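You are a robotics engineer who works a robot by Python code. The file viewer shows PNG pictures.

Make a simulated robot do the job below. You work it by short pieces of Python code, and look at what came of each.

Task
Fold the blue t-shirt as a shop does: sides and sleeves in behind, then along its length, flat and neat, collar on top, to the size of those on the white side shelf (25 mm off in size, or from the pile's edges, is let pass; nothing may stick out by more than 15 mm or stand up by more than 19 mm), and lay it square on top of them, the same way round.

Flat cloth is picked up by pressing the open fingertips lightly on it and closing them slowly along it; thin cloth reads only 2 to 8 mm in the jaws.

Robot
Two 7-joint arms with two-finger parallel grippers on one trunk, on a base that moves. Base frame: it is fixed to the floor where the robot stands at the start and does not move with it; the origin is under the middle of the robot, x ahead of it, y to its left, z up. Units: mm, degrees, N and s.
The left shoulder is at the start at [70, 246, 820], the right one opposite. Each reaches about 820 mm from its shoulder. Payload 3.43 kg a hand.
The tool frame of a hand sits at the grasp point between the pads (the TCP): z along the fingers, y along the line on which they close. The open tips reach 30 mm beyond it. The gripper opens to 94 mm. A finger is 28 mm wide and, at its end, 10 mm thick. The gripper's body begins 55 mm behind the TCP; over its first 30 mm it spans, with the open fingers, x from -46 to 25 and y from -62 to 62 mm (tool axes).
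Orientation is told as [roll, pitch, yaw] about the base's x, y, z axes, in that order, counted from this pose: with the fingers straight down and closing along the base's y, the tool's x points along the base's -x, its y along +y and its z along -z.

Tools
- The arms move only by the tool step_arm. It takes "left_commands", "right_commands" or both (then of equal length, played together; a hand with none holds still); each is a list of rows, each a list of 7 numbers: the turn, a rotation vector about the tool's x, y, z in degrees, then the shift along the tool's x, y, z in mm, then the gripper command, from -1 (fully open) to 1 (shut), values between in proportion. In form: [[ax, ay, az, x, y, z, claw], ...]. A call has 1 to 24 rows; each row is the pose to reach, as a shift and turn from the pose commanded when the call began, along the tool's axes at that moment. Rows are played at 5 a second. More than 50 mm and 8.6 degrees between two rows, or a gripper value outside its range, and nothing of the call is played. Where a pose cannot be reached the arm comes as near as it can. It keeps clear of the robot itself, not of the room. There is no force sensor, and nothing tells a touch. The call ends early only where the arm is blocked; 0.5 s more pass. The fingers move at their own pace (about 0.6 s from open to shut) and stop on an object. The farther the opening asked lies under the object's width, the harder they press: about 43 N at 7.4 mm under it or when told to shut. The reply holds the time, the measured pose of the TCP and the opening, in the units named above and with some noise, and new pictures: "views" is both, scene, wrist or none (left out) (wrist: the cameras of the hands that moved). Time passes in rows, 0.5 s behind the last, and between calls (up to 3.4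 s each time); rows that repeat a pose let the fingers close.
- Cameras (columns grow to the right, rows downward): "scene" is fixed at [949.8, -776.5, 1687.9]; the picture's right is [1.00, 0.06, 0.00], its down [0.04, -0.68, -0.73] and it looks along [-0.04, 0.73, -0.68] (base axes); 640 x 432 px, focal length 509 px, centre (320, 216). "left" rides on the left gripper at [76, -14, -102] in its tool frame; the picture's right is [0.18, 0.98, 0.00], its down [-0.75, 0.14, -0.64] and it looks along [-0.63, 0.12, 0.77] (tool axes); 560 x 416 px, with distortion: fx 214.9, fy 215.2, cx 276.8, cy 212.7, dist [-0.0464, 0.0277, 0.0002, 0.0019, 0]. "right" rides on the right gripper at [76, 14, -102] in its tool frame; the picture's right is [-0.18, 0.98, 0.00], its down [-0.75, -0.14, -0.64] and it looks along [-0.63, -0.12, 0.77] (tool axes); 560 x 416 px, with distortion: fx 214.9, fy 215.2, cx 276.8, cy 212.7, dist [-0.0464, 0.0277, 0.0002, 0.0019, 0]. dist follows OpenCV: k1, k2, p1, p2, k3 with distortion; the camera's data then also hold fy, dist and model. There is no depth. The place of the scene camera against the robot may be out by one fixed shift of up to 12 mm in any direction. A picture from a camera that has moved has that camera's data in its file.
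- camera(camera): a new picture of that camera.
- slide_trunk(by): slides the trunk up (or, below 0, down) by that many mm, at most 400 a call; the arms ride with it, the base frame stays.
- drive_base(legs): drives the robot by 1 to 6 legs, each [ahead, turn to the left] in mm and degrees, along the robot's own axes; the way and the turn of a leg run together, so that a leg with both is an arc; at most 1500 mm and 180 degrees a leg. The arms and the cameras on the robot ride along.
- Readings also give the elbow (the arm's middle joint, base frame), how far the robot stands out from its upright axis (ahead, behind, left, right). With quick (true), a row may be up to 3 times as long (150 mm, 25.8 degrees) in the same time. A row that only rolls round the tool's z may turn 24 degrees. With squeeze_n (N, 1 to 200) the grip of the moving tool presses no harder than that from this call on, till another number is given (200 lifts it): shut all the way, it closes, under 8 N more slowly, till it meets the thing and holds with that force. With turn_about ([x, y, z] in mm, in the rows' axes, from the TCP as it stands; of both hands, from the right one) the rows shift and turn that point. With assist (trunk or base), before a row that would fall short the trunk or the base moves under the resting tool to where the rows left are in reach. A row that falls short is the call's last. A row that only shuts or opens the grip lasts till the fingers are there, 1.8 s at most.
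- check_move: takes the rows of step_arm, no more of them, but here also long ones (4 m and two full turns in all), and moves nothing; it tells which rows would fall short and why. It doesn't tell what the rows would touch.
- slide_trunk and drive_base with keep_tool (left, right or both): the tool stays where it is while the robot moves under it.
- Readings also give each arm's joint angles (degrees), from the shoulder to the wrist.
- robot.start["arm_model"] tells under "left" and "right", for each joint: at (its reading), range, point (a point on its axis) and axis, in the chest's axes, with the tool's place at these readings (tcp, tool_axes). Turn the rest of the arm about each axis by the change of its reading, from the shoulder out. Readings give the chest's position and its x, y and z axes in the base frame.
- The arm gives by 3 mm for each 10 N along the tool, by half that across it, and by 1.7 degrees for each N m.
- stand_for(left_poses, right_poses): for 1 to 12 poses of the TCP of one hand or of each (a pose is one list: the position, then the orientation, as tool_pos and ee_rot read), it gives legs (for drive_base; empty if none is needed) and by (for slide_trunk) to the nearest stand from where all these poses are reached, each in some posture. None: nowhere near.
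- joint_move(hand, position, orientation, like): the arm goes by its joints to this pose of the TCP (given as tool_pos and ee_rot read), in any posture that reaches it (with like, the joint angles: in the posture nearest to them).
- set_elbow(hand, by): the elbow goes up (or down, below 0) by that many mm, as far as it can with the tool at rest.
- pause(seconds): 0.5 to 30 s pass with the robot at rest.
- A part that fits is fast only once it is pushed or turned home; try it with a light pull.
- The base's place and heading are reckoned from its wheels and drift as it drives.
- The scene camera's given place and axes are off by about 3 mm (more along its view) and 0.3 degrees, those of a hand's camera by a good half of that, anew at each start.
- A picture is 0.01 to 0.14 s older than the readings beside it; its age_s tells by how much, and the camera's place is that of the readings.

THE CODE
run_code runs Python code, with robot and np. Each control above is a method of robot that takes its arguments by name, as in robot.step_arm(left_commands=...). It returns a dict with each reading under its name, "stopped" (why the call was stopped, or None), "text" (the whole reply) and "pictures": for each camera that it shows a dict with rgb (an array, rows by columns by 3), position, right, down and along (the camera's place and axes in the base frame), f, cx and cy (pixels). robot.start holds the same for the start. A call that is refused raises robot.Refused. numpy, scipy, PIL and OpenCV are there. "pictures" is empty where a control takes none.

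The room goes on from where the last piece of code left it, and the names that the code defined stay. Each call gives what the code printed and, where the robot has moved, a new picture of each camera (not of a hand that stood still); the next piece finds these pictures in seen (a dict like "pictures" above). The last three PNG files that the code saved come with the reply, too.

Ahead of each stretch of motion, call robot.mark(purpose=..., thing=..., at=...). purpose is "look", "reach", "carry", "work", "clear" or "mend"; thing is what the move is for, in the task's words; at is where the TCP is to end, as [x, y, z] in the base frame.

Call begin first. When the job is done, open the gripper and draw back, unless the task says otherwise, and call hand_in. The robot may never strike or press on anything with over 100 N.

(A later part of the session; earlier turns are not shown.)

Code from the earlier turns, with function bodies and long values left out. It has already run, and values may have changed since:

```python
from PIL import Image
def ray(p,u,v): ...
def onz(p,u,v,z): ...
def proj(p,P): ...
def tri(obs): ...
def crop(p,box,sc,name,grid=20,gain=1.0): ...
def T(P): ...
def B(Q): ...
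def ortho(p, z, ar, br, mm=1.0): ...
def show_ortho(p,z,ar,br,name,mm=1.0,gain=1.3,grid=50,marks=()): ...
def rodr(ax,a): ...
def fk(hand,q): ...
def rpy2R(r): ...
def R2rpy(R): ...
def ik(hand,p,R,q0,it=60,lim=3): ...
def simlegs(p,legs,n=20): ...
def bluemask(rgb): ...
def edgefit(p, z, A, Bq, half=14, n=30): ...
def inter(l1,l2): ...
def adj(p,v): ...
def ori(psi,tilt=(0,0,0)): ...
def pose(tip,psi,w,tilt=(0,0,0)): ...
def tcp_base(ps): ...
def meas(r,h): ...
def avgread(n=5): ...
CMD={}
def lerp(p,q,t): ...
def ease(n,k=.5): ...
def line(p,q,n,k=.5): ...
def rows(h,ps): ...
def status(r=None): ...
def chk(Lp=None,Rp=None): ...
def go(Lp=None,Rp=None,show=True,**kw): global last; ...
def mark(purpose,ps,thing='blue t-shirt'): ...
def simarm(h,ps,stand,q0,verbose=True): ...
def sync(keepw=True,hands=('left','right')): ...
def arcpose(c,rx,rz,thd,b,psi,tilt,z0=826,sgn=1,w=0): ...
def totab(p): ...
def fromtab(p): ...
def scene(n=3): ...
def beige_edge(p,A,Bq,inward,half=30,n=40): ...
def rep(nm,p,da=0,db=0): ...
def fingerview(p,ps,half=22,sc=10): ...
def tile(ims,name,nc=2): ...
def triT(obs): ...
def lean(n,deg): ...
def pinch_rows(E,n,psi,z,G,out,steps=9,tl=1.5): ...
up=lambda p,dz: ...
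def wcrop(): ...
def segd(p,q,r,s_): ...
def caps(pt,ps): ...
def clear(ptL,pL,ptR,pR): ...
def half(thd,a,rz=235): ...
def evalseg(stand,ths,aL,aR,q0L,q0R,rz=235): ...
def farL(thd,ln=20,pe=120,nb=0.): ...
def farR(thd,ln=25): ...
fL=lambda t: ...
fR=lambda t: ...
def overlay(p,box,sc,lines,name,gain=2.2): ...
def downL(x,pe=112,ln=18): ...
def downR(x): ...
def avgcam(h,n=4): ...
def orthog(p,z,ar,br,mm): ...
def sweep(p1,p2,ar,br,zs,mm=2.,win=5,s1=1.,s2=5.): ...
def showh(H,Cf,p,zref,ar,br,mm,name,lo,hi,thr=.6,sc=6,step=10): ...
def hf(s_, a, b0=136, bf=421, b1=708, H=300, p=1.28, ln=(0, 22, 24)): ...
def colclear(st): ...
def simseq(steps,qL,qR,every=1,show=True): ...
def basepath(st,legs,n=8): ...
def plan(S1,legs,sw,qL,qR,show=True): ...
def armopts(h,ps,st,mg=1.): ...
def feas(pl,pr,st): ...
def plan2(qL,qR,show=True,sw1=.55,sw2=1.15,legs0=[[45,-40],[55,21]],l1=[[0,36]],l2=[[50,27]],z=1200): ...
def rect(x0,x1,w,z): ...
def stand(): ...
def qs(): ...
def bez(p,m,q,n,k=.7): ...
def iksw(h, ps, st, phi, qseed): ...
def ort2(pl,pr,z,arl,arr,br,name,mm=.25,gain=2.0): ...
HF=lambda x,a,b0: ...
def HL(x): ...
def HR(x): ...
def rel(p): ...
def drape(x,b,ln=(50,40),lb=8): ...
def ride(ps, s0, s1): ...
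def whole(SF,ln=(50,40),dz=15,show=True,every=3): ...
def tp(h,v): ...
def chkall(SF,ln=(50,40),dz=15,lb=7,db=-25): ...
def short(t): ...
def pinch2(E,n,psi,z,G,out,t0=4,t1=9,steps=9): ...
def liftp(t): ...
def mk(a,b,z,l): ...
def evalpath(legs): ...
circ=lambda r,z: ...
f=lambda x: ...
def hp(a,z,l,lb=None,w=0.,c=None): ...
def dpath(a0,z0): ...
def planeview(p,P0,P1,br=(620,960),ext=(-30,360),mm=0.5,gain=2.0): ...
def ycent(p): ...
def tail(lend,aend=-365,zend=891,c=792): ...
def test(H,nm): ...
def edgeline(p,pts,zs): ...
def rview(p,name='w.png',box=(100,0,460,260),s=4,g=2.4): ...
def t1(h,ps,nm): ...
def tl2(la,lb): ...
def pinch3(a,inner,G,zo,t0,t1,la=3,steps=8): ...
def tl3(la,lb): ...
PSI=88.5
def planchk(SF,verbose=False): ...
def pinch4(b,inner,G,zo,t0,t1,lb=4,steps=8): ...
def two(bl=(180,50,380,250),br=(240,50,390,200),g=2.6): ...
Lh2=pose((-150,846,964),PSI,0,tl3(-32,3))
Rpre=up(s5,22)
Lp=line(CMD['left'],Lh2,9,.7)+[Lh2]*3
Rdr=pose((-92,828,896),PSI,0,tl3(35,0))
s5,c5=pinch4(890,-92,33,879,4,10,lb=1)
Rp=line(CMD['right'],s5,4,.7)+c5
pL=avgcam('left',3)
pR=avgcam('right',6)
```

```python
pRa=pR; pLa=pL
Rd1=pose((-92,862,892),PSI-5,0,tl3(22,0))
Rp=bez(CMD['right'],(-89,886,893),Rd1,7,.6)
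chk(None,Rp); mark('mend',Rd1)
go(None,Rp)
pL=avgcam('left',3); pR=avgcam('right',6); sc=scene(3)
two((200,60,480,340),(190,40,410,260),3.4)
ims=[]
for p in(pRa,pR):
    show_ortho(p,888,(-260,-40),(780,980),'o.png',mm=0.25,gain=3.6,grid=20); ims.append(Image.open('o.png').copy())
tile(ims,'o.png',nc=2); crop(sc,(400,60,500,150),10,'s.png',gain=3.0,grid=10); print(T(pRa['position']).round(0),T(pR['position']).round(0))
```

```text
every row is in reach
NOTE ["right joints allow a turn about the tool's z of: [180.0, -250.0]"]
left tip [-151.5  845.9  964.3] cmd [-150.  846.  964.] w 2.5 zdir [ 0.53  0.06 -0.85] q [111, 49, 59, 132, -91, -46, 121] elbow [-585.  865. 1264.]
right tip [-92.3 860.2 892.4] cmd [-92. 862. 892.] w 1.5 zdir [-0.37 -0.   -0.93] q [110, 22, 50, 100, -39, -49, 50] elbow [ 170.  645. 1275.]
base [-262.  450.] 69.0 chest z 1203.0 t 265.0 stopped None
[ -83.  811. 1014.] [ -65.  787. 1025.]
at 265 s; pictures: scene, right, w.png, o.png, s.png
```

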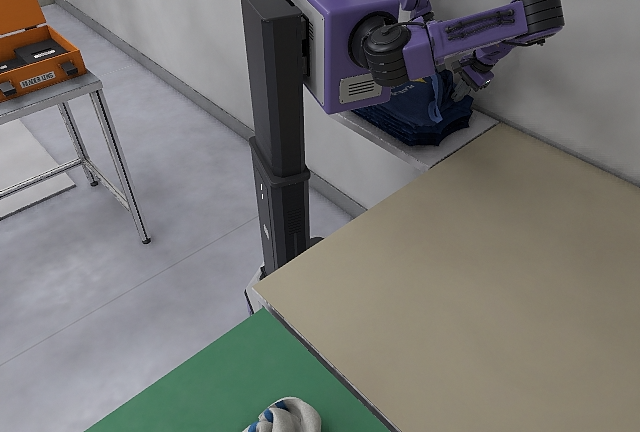

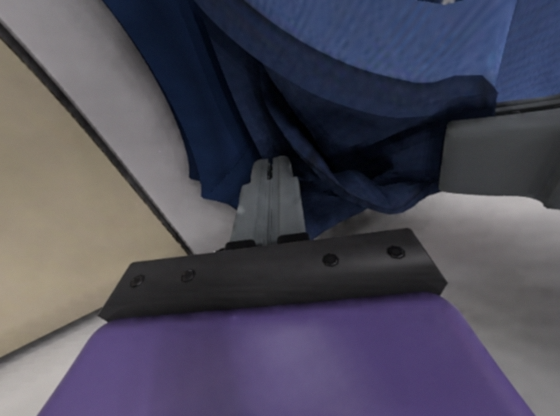

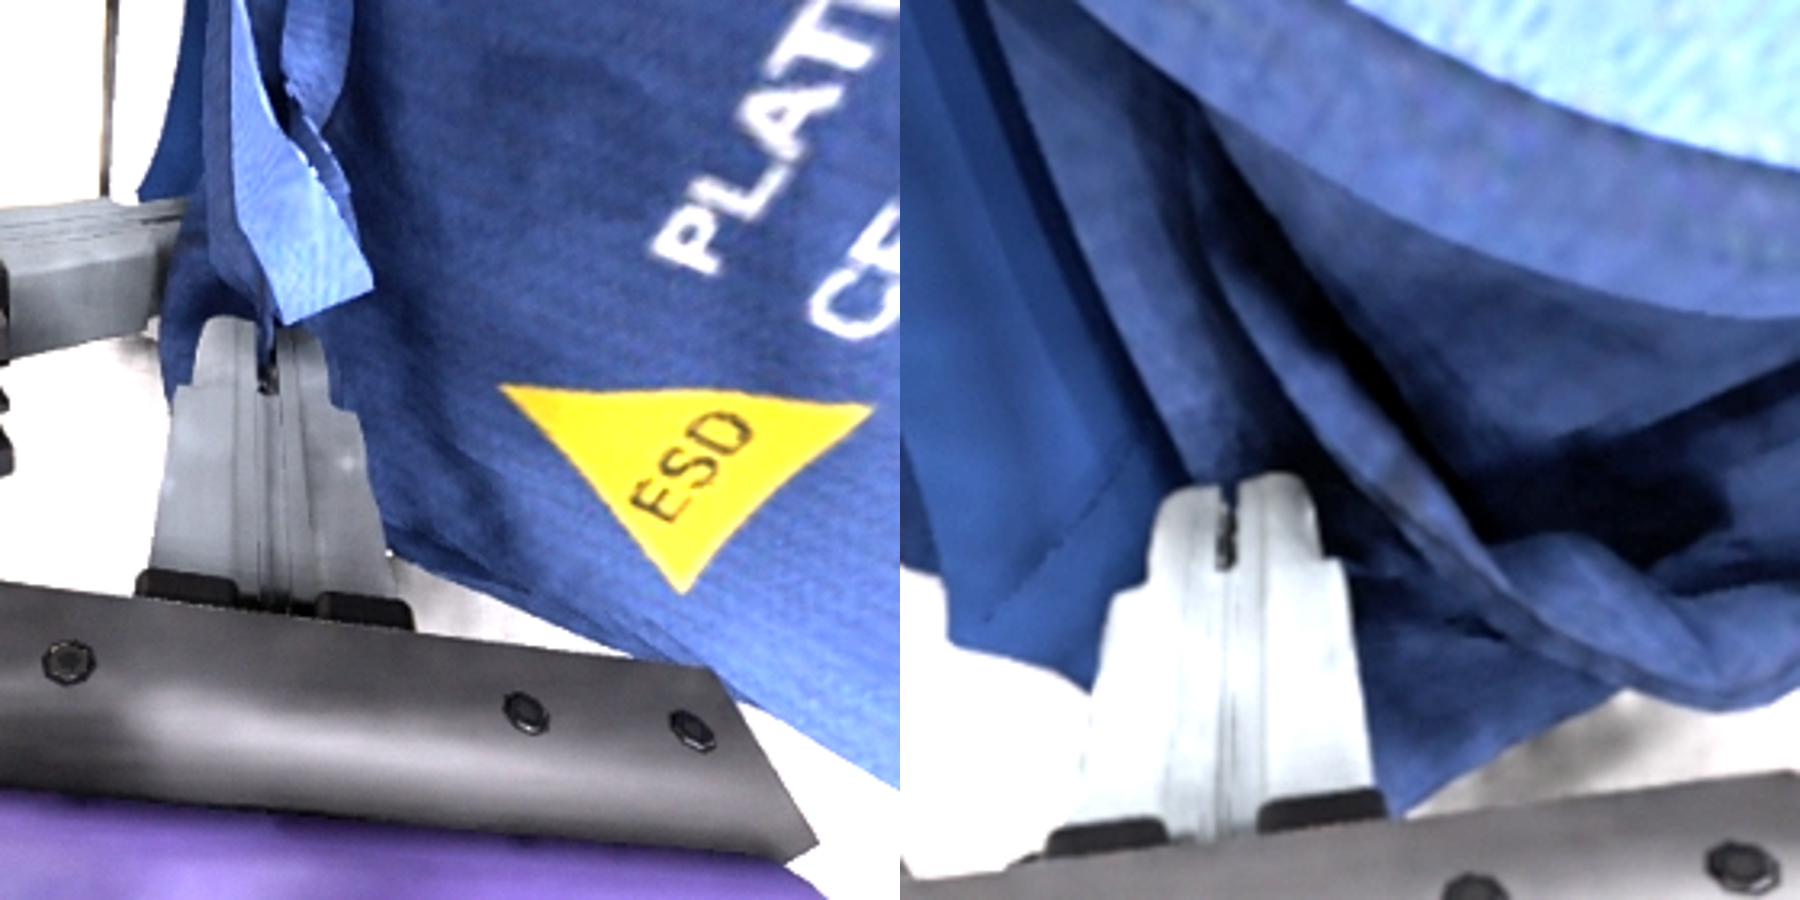

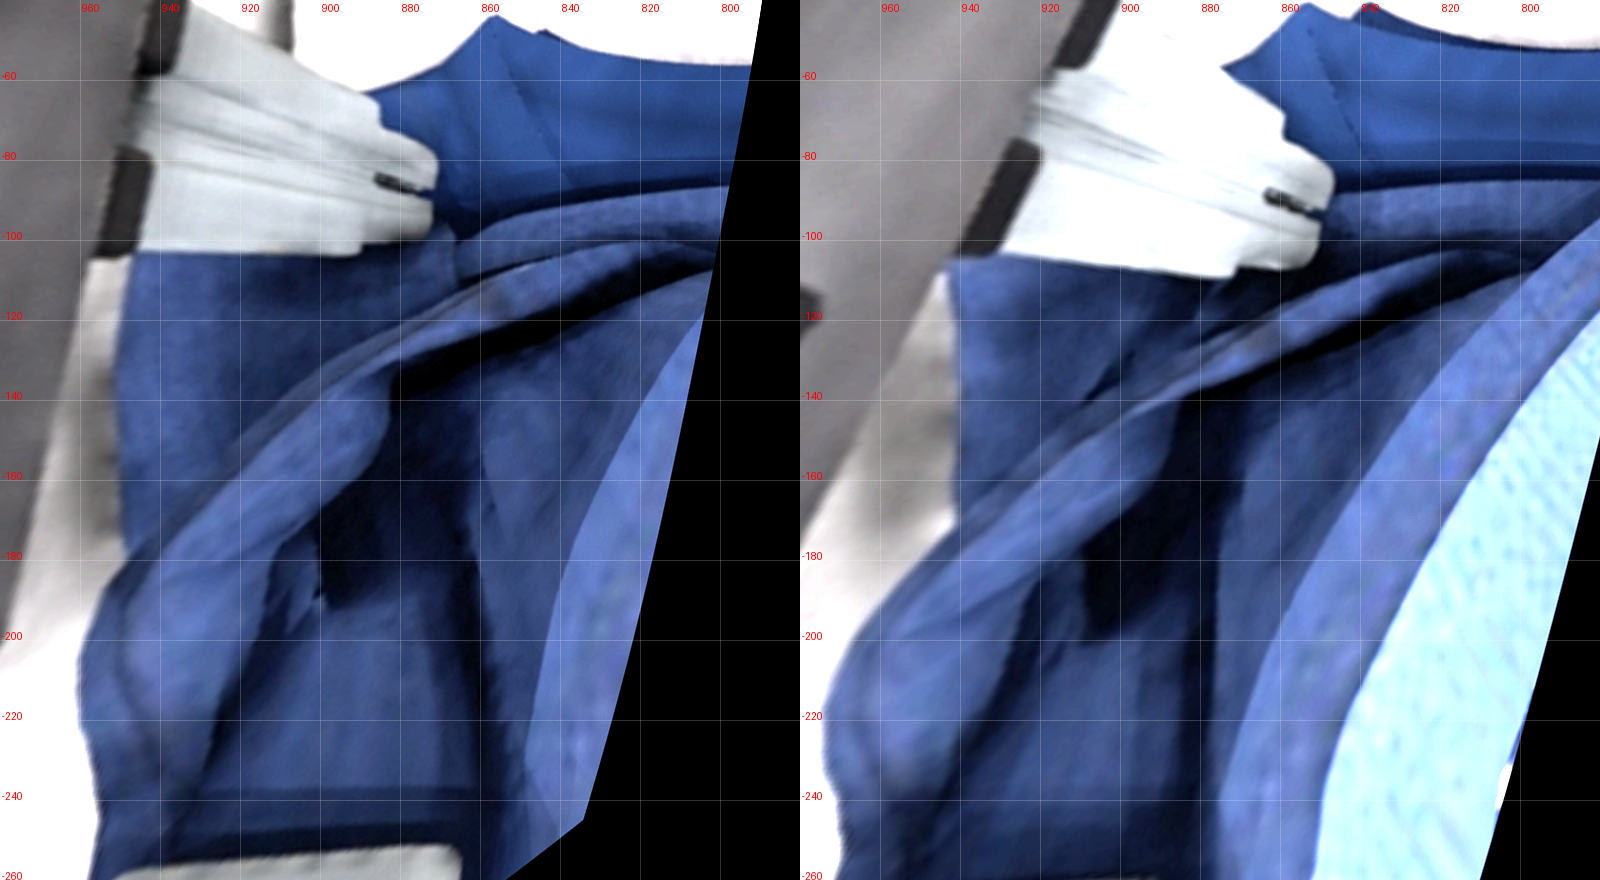

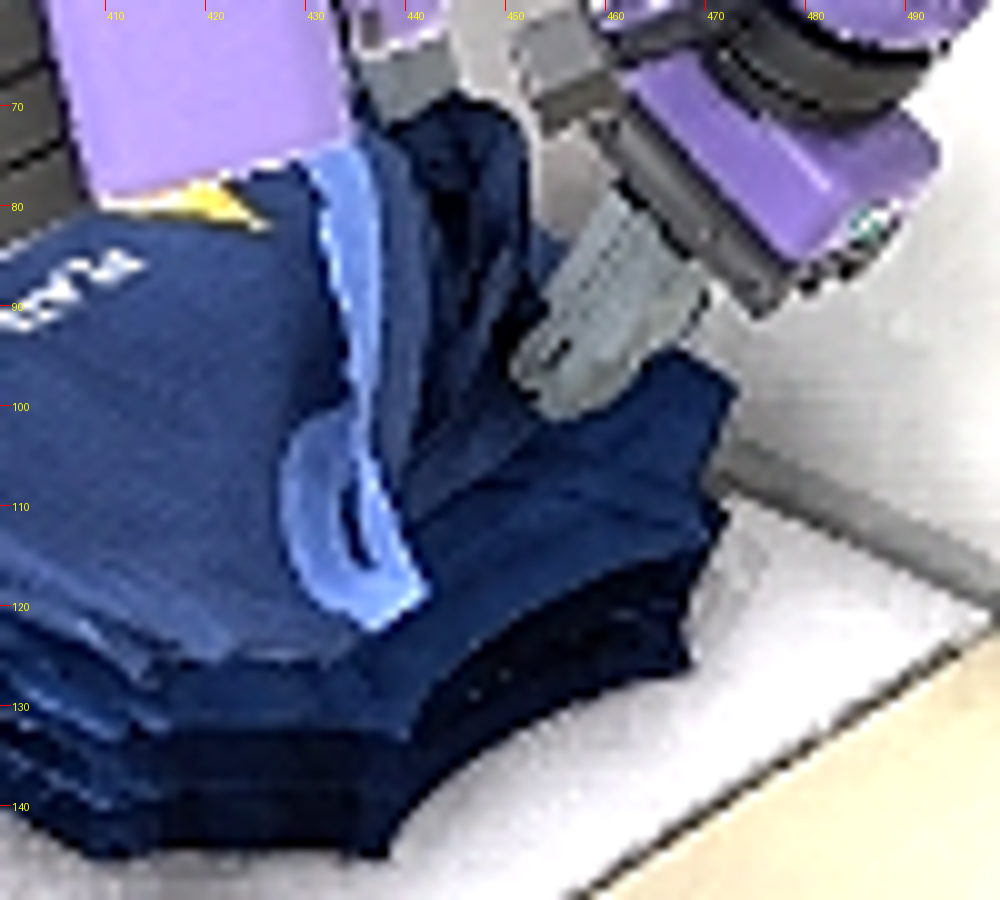

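```python
pRa=pR
Rd2=pose((-93,830,892),PSI-11,0,tl3(36,0))
Rp=line(CMD['right'],Rd2,7,.6)
chk(None,Rp); r,_,_=simseq([(CMD['left'],p,stand()) for p in Rp],*qs(),6); mark('mend',Rd2)
go(None,Rp)
pL=avgcam('left',3); pR=avgcam('right',6); sc=scene(3)
two((200,60,480,340),(190,40,410,260),3.4)
ims=[]
for p in(pRa,pR):
    show_ortho(p,888,(-260,-40),(780,980),'o.png',mm=0.25,gain=3.6,grid=20); ims.append(Image.open('o.png').copy())
tile(ims,'o.png',nc=2); crop(sc,(400,60,500,150),10,'s.png',gain=3.0,grid=10); print(T(pRa['position']).round(0),T(pR['position']).round(0))
```

```text
every row is in reach
0 [-150.  846.  964.] [-262  450   69 1203] e0/0 d33 w32 c151 [111, 48, 59, 132, -91, -46, 120] [109, 23, 50, 101, -39, -49, 49]
6 [-150.  846.  964.] [-262  450   69 1203] e0/0 d50 w32 c151 [111, 48, 59, 132, -91, -46, 120] [103, 35, 53, 106, -34, -46, 42]
NOTE ["right joints allow a turn about the tool's z of: [200.0, -240.0]"]
left tip [-151.6  846.1  964.3] cmd [-150.  846.  964.] w 2.5 zdir [ 0.53  0.06 -0.85] q [111, 49, 59, 132, -91, -46, 121] elbow [-585.  865. 1264.]
right tip [-92.9 828.6 892.4] cmd [-93. 830. 892.] w 1.5 zdir [-0.58 -0.   -0.81] q [104, 35, 52, 106, -34, -45, 41] elbow [ 216.  609. 1244.]
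base [-262.  450.] 69.0 chest z 1203.0 t 266.8 stopped None
[ -65.  787. 1025.] [ -41.  758. 1018.]
at 267 s; pictures: scene, right, w.png, o.png, s.png
```

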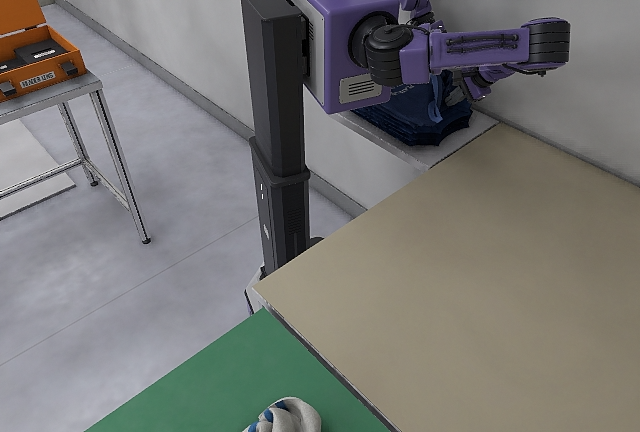

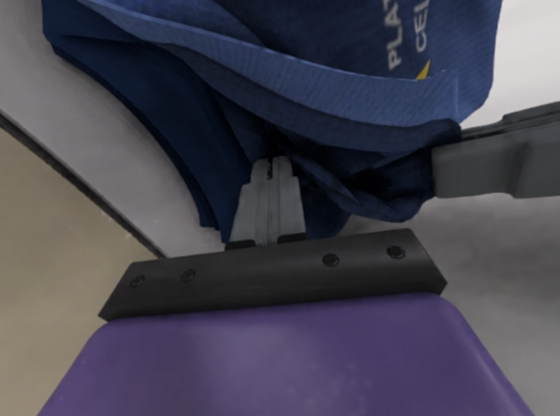

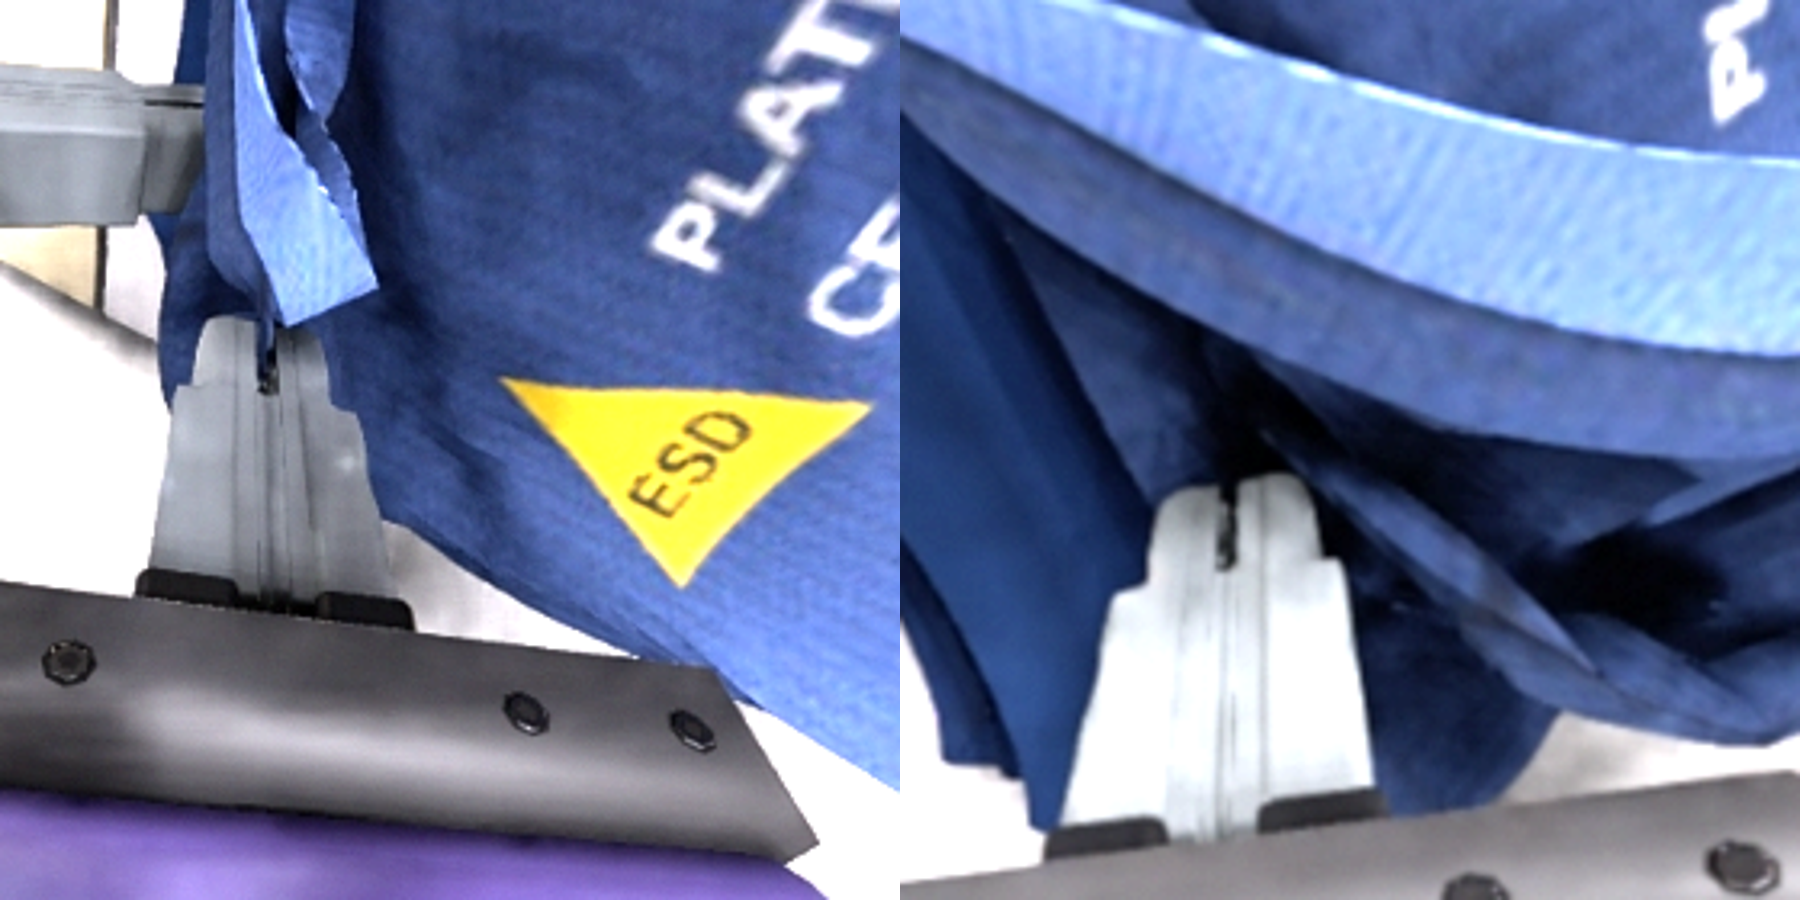

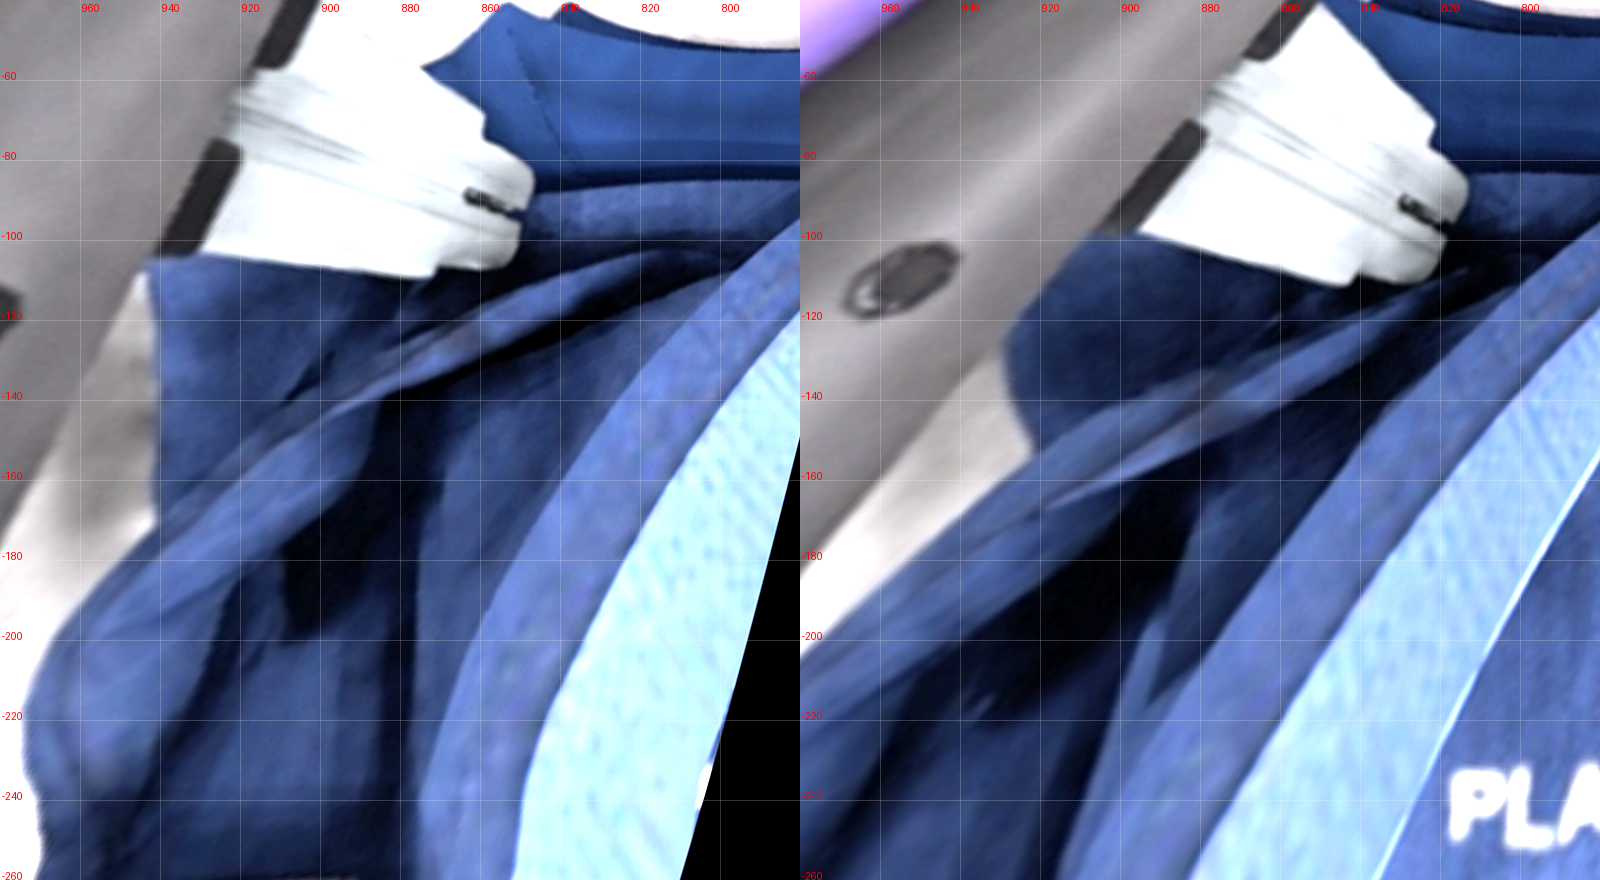

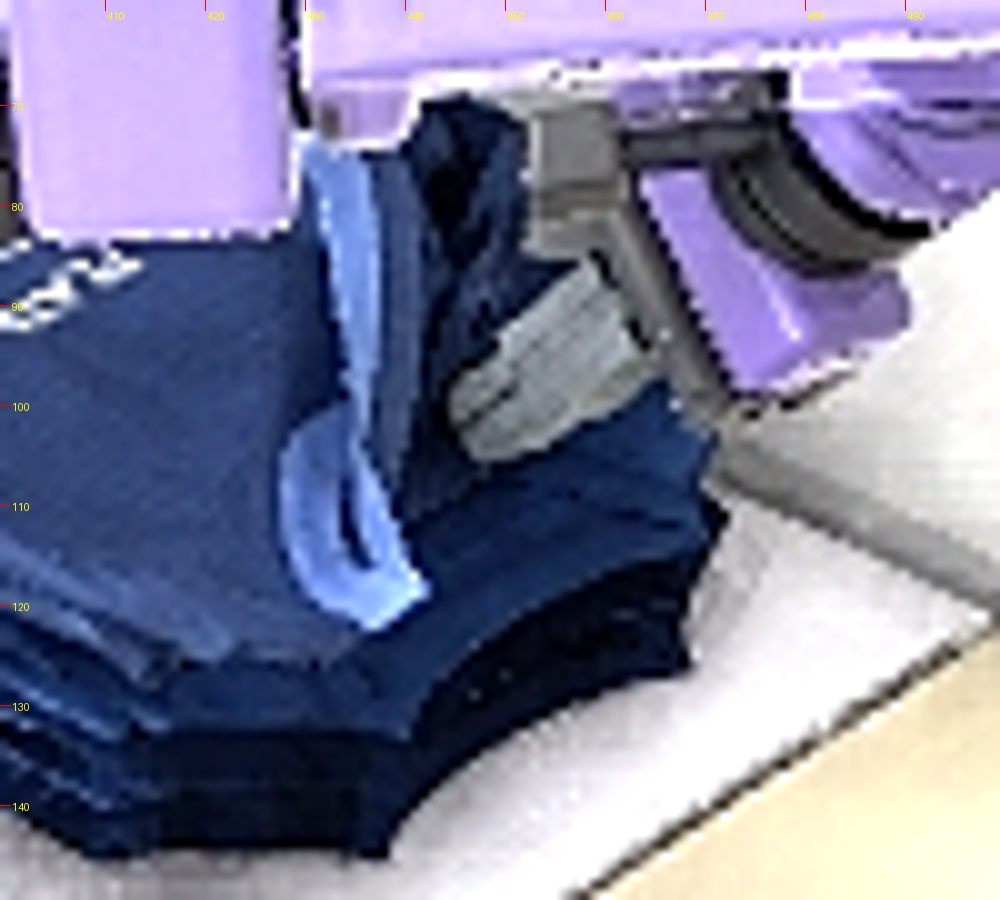

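```python
Rr=CMD['right']
Rp=[(Rr[0],Rr[1],9.),(Rr[0]+[0,0,2],Rr[1],16.),(Rr[0]+[0,0,2],Rr[1],16.)]
Rw2=pose((70,862,960),PSI,16,tl3(46,4))
Rp+=bez(Rp[-1],(-40,832,905),Rw2,13,.6)
Lh3=pose((-92,884,955),PSI,0,tl3(4,4))
Lp=[CMD['left']]*6+line(CMD['left'],Lh3,10,.7)
chk(Lp,Rp); r,_,_=simseq([(a,b,stand()) for a,b in zip(Lp,Rp)],*qs(),3)
mark('clear',Rw2)
go(Lp,Rp)
pL=avgcam('left',4); pR=avgcam('right',8); sc=scene(3)
two((160,0,460,300),(220,0,420,200),3.2)
ims=[]
for p in(pR,pL):
    show_ortho(p,886,(-260,-20),(760,980),'o.png',mm=0.26,gain=3.4,grid=20); ims.append(Image.open('o.png').copy())
tile(ims,'o.png',nc=2); crop(sc,(380,70,490,155),10,'s.png',gain=3.0,grid=10)
```

```text
every row is in reach
0 [-150.  846.  964.] [-262  450   69 1203] e0/0 d50 w32 c151 [111, 48, 59, 132, -91, -46, 120] [103, 35, 52, 105, -34, -45, 41]
3 [-150.  846.  964.] [-262  450   69 1203] e0/0 d53 w32 c151 [111, 48, 59, 132, -91, -46, 120] [103, 36, 53, 106, -33, -46, 40]
6 [-147.  848.  964.] [-262  450   69 1203] e0/0 d74 w30 c151 [111, 46, 60, 131, -88, -48, 121] [102, 41, 55, 105, -31, -50, 34]
9 [-129.  860.  961.] [-262  450   69 1203] e0/0 d84 w20 c151 [114, 33, 61, 120, -73, -58, 120] [100, 48, 58, 101, -26, -58, 26]
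12 [-106.  875.  957.] [-262  450   69 1203] e0/0 d90 w23 c151 [114, 18, 61, 105, -56, -72, 119] [99, 52, 61, 95, -18, -68, 20]
15 [-92. 884. 955.] [-262  450   69 1203] e0/0 d99 w17 c151 [113, 9, 61, 93, -47, -82, 118] [99, 53, 63, 89, -13, -76, 16]
NOTE ["left joints allow a turn about the tool's z of: [330.0, -80.0]", "right joints allow a turn about the tool's z of: [200.0, -210.0]"]
left tip [-92.6 882.7 955.2] cmd [-92. 884. 955.] w 2.5 zdir [-0.07  0.07 -0.99] q [114, 9, 60, 94, -47, -82, 118] elbow [-385.  868. 1306.]
right tip [ 70.9 861.  959.7] cmd [ 70. 862. 960.] w 15.9 zdir [-0.72  0.07 -0.69] q [100, 53, 62, 88, -12, -76, 16] elbow [ 265.  531. 1224.]
base [-262.  450.] 69.0 chest z 1203.4 t 271.3 stopped None
at 271 s; pictures: scene, right, left, w.png, o.png, s.png
```

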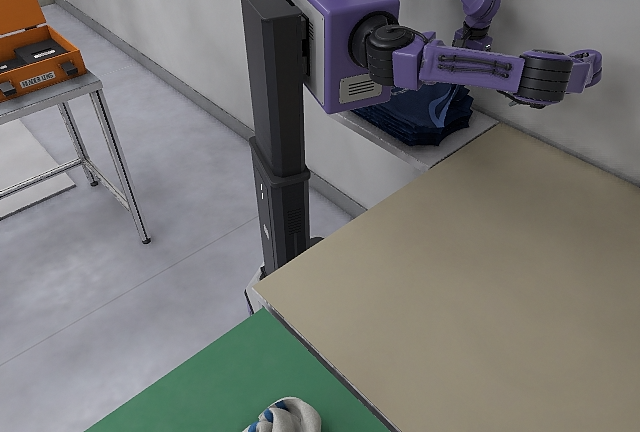

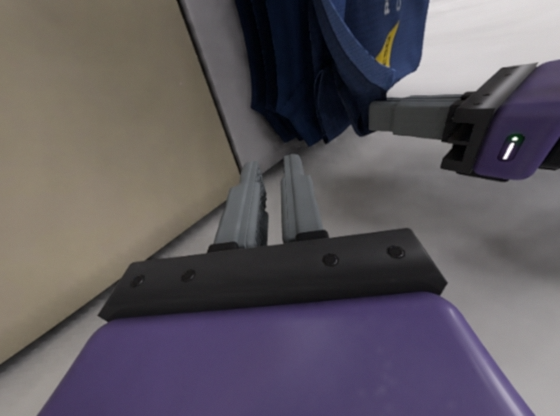

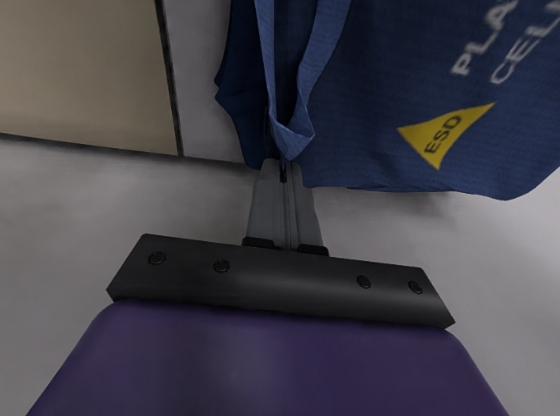

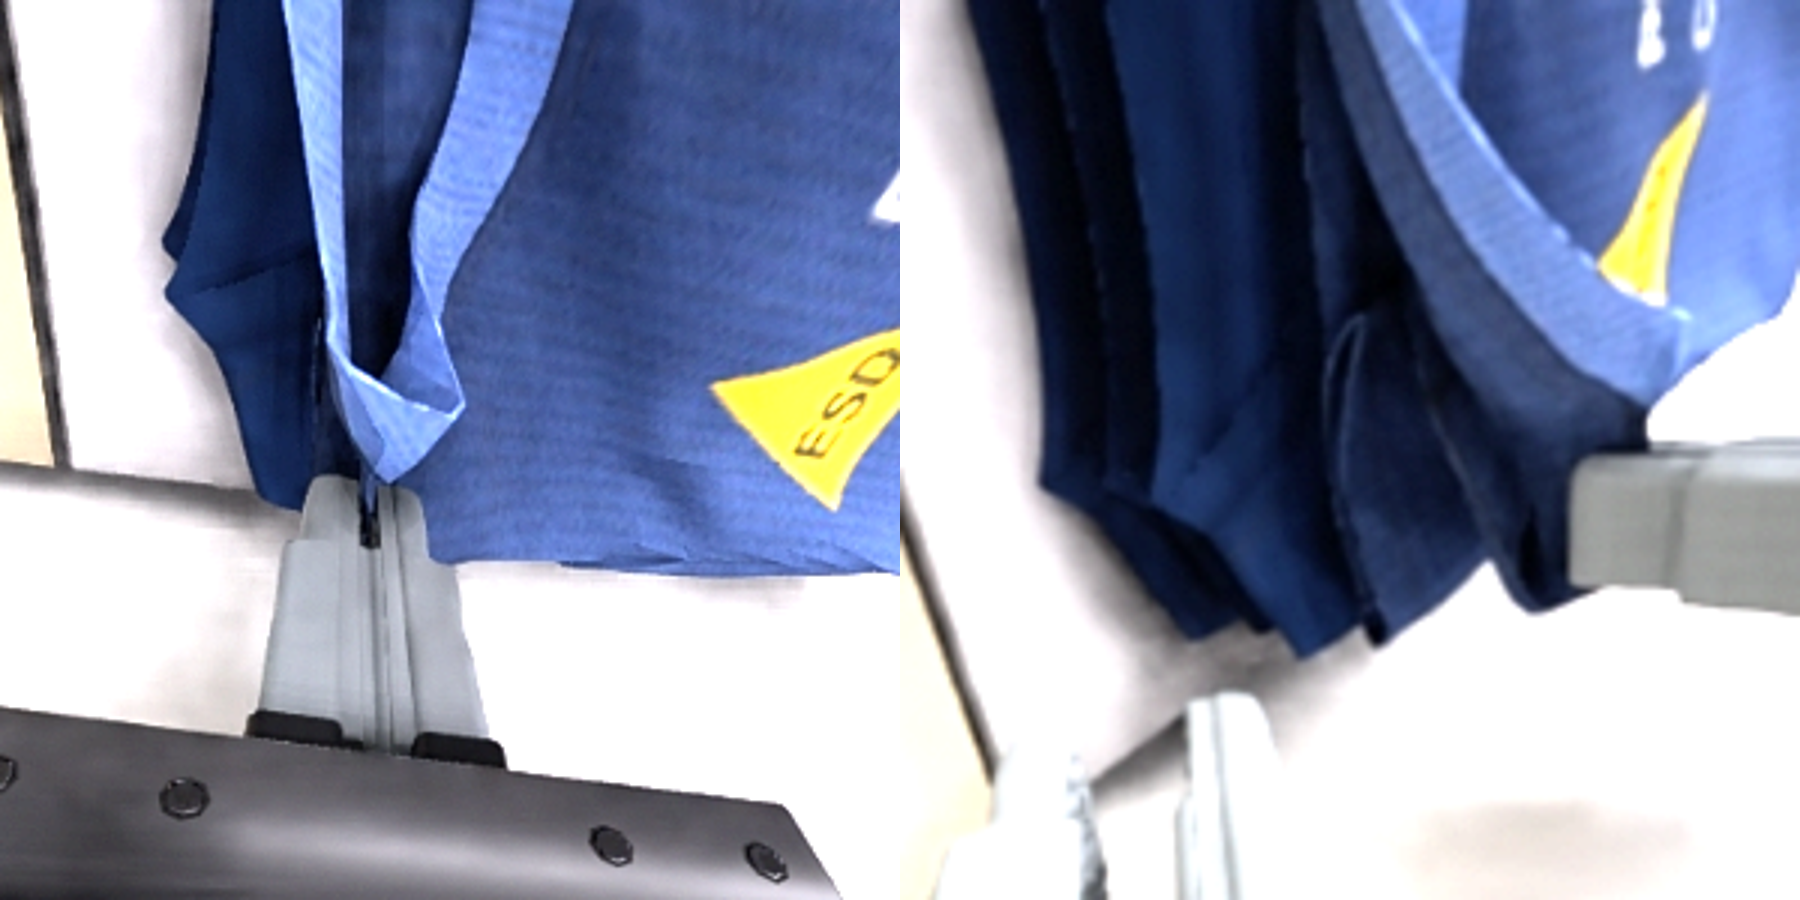

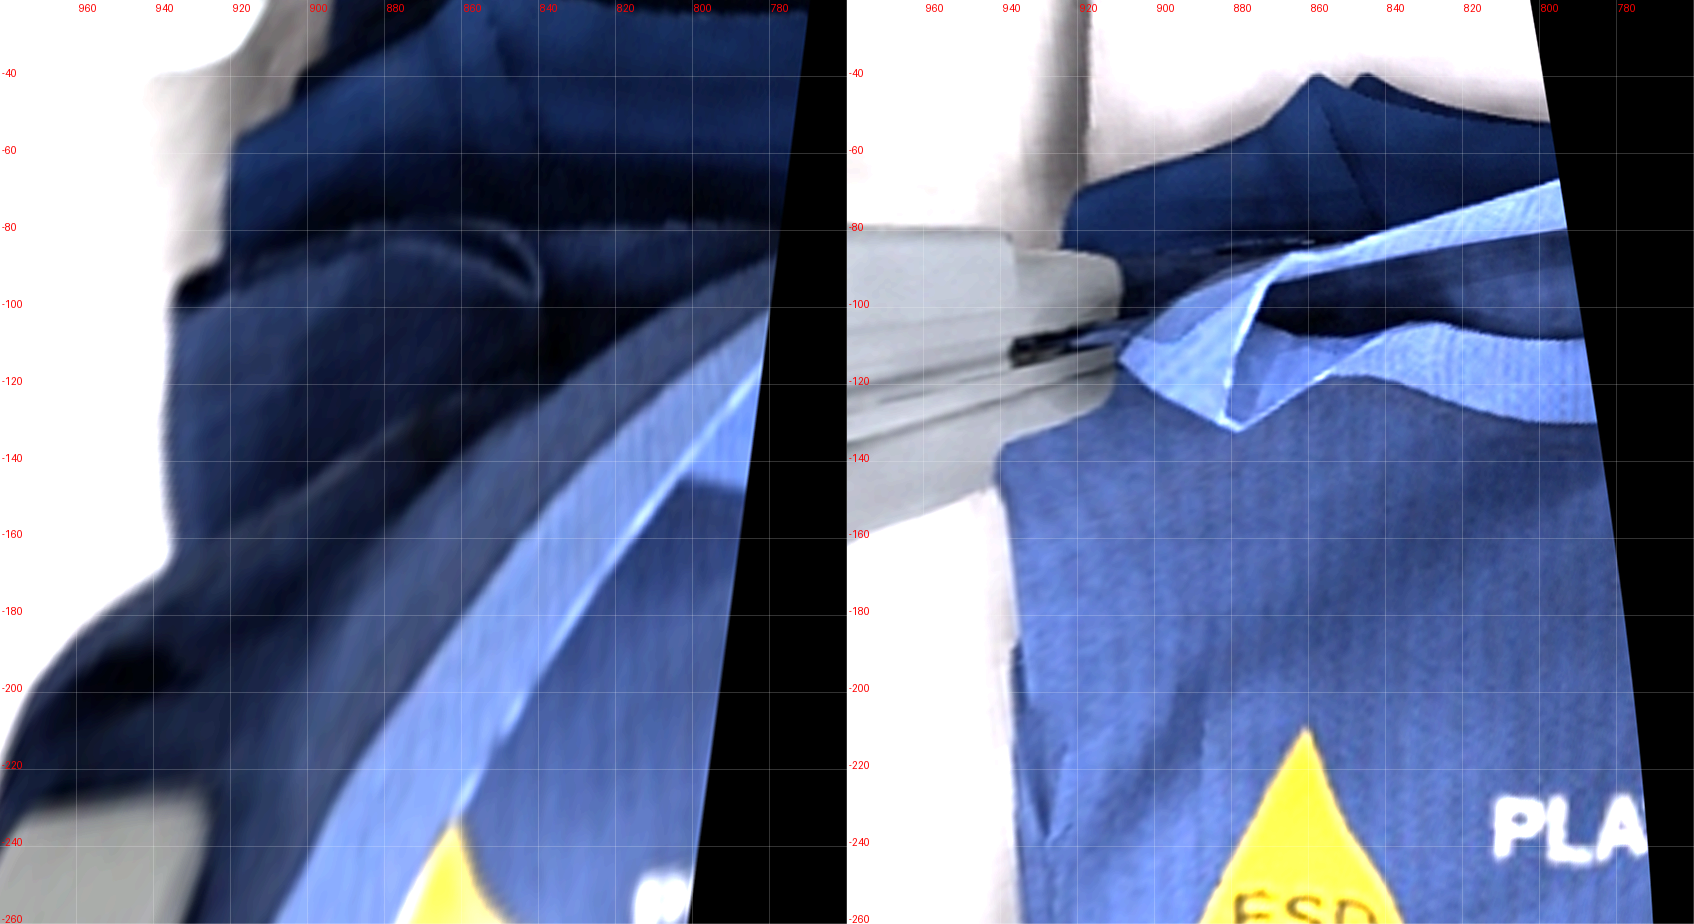

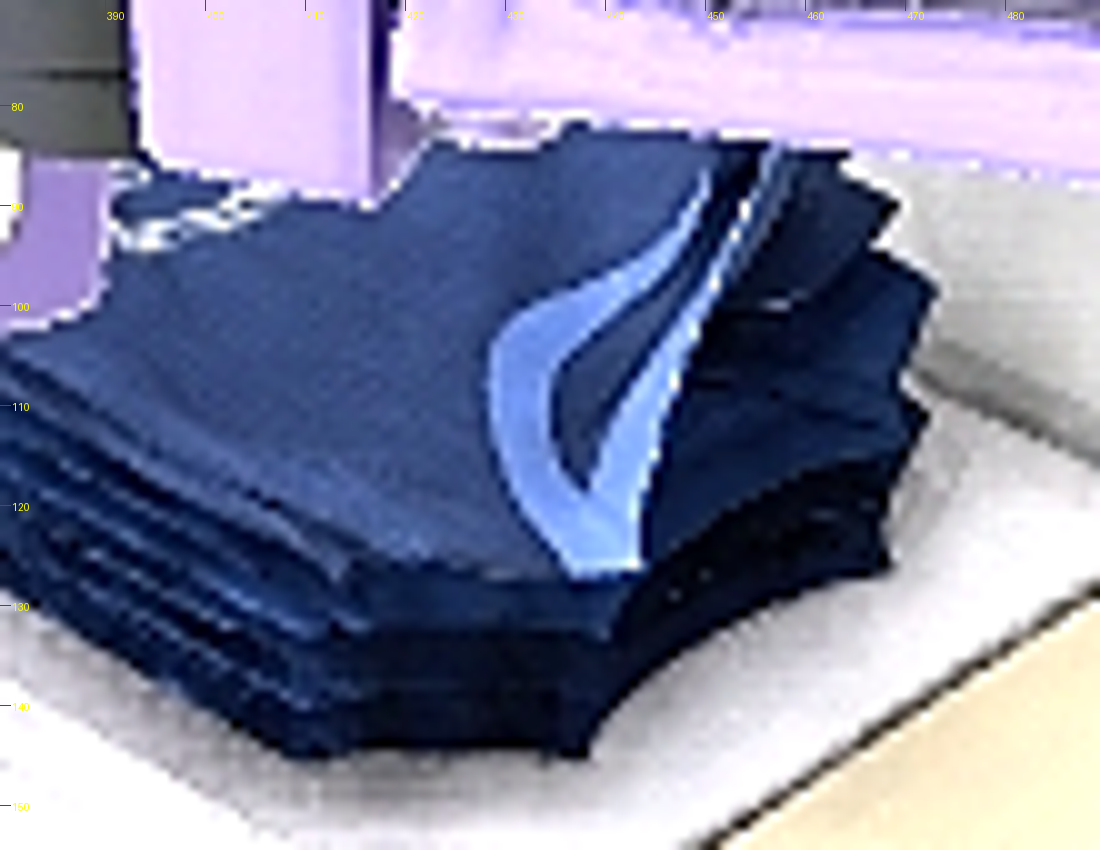

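```python
crop(pR,(295,50,375,160),9,'w.png',gain=4.0,grid=10); crop(sc,(445,75,485,115),22,'s.png',gain=3.4,grid=5)
print(triT([(pR,327,143.5),(sc,469.3,89.7)]), triT([(pR,309.5,146),(sc,473.2,98.5)]))
```

```text
(array([-88.7, 930.3, 896.4]), [3.0, 3.0]) (array([-67.5, 926. , 879.3]), [0.9, 0.9])
at 271 s; pictures: w.png, s.png
```

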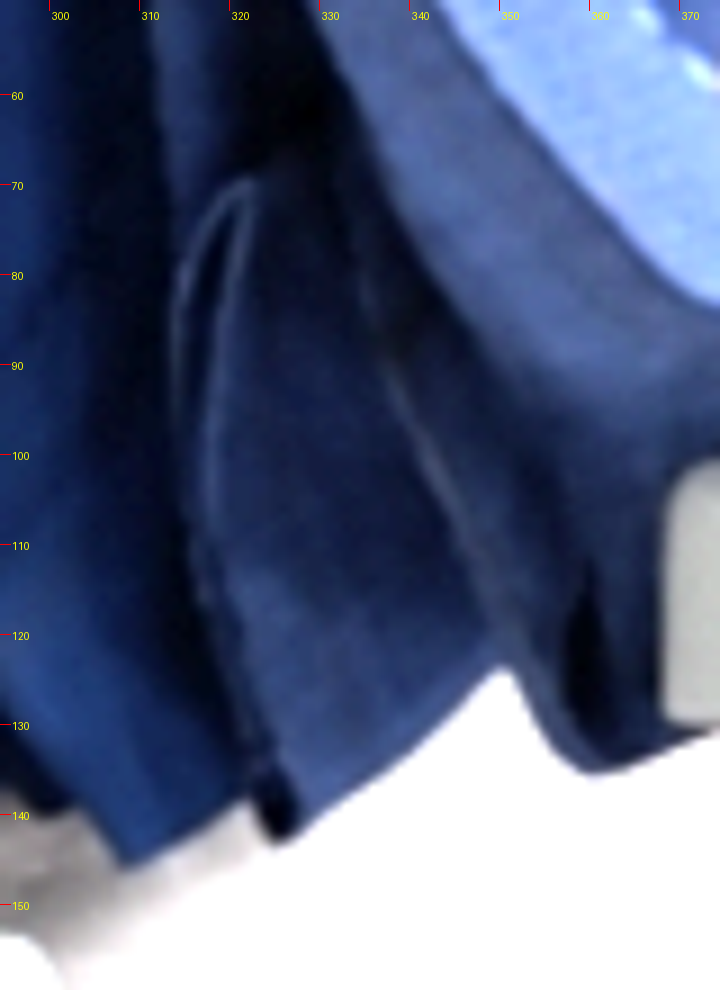

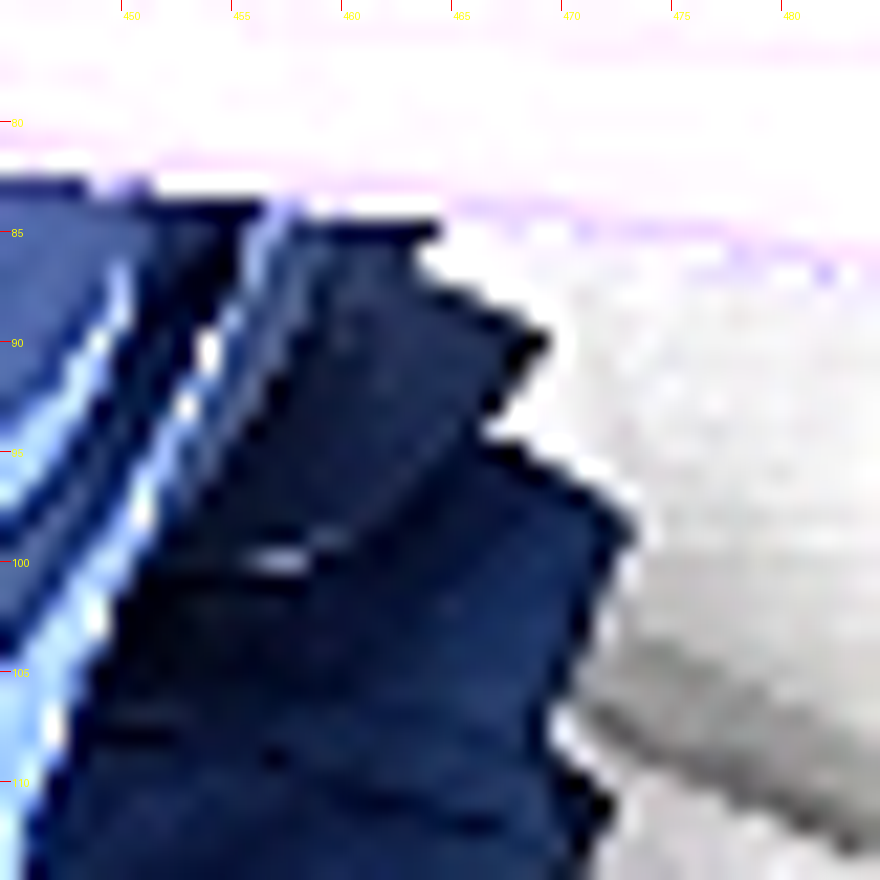

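```python
Llay=pose((-69,903,896),PSI,0,tl3(16,6))
Lp=bez(CMD['left'],(-72,899,935),Llay,9,.8)
Rw3=pose((125,850,975),PSI,30,tl3(46,4))
Rp=line(CMD['right'],Rw3,9,.8)
Lrel=[(Llay[0],Llay[1],9.),(Llay[0]+[0,0,1],Llay[1],16.),(Llay[0]+[0,0,1],Llay[1],16.)]+[pose(p,PSI,16,tl3(l,6)) for p,l in(((-63,903,900),15),((-55,903,905),14),((-47,902,912),12),((-42,899,925),10),((-42,893,945),7),((-48,885,965),4))]
chk(Lp+Lrel,Rp+[Rw3]*len(Lrel)); r,_,_=simseq([(a,b,stand()) for a,b in zip(Lp+Lrel,Rp+[Rw3]*len(Lrel))],*qs(),4)
mark('mend',Llay)
go(Lp,Rp)
pL=avgcam('left',4); pR=avgcam('right',4); sc=scene(3)
two((160,0,460,300),(220,0,420,200),2.8)
show_ortho(pL,898,(-300,-10),(760,980),'o.png',mm=0.3,gain=2.8,grid=20); crop(sc,(380,70,490,155),10,'s.png',gain=2.6,grid=10)
```

```text
every row is in reach
0 [-90. 885. 953.] [-262  450   69 1203] e0/0 d99 w16 c151 [113, 8, 60, 92, -46, -83, 117] [100, 53, 62, 88, -12, -76, 16]
4 [-75. 898. 926.] [-262  450   69 1203] e0/0 d97 w5 c151 [108, -1, 58, 80, -43, -88, 116] [100, 55, 62, 86, -10, -81, 15]
8 [-69. 903. 896.] [-262  450   69 1203] e0/0 d90 w1 c151 [103, -8, 55, 71, -41, -93, 116] [101, 57, 62, 83, -8, -85, 15]
12 [-63. 903. 900.] [-262  450   69 1203] e0/0 d89 w1 c151 [104, -8, 56, 70, -41, -92, 115] [101, 57, 62, 83, -8, -85, 15]
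16 [-42. 893. 945.] [-262  450   69 1203] e0/0 d99 w11 c151 [109, -4, 60, 77, -43, -87, 116] [101, 57, 62, 83, -8, -85, 15]
17 [-48. 885. 965.] [-262  450   69 1203] e0/0 d111 w19 c151 [112, 0, 62, 83, -44, -85, 118] [101, 57, 62, 83, -8, -85, 15]
NOTE ["left joints allow a turn about the tool's z of: [320.0, -70.0]", "right joints allow a turn about the tool's z of: [190.0, -220.0]"]
left tip [-71.7 902.5 896.5] cmd [-69. 903. 896.] w 2.6 zdir [-0.27  0.11 -0.96] q [104, -7, 54, 71, -41, -92, 116] elbow [-310.  843. 1254.]
right tip [125.2 849.6 976. ] cmd [125. 850. 975.] w 30.2 zdir [-0.72  0.07 -0.69] q [102, 57, 62, 83, -8, -85, 15] elbow [ 268.  514. 1226.]
base [-262.  450.] 69.0 chest z 1203.1 t 273.9 stopped None
at 274 s; pictures: scene, right, left, w.png, o.png, s.png
```

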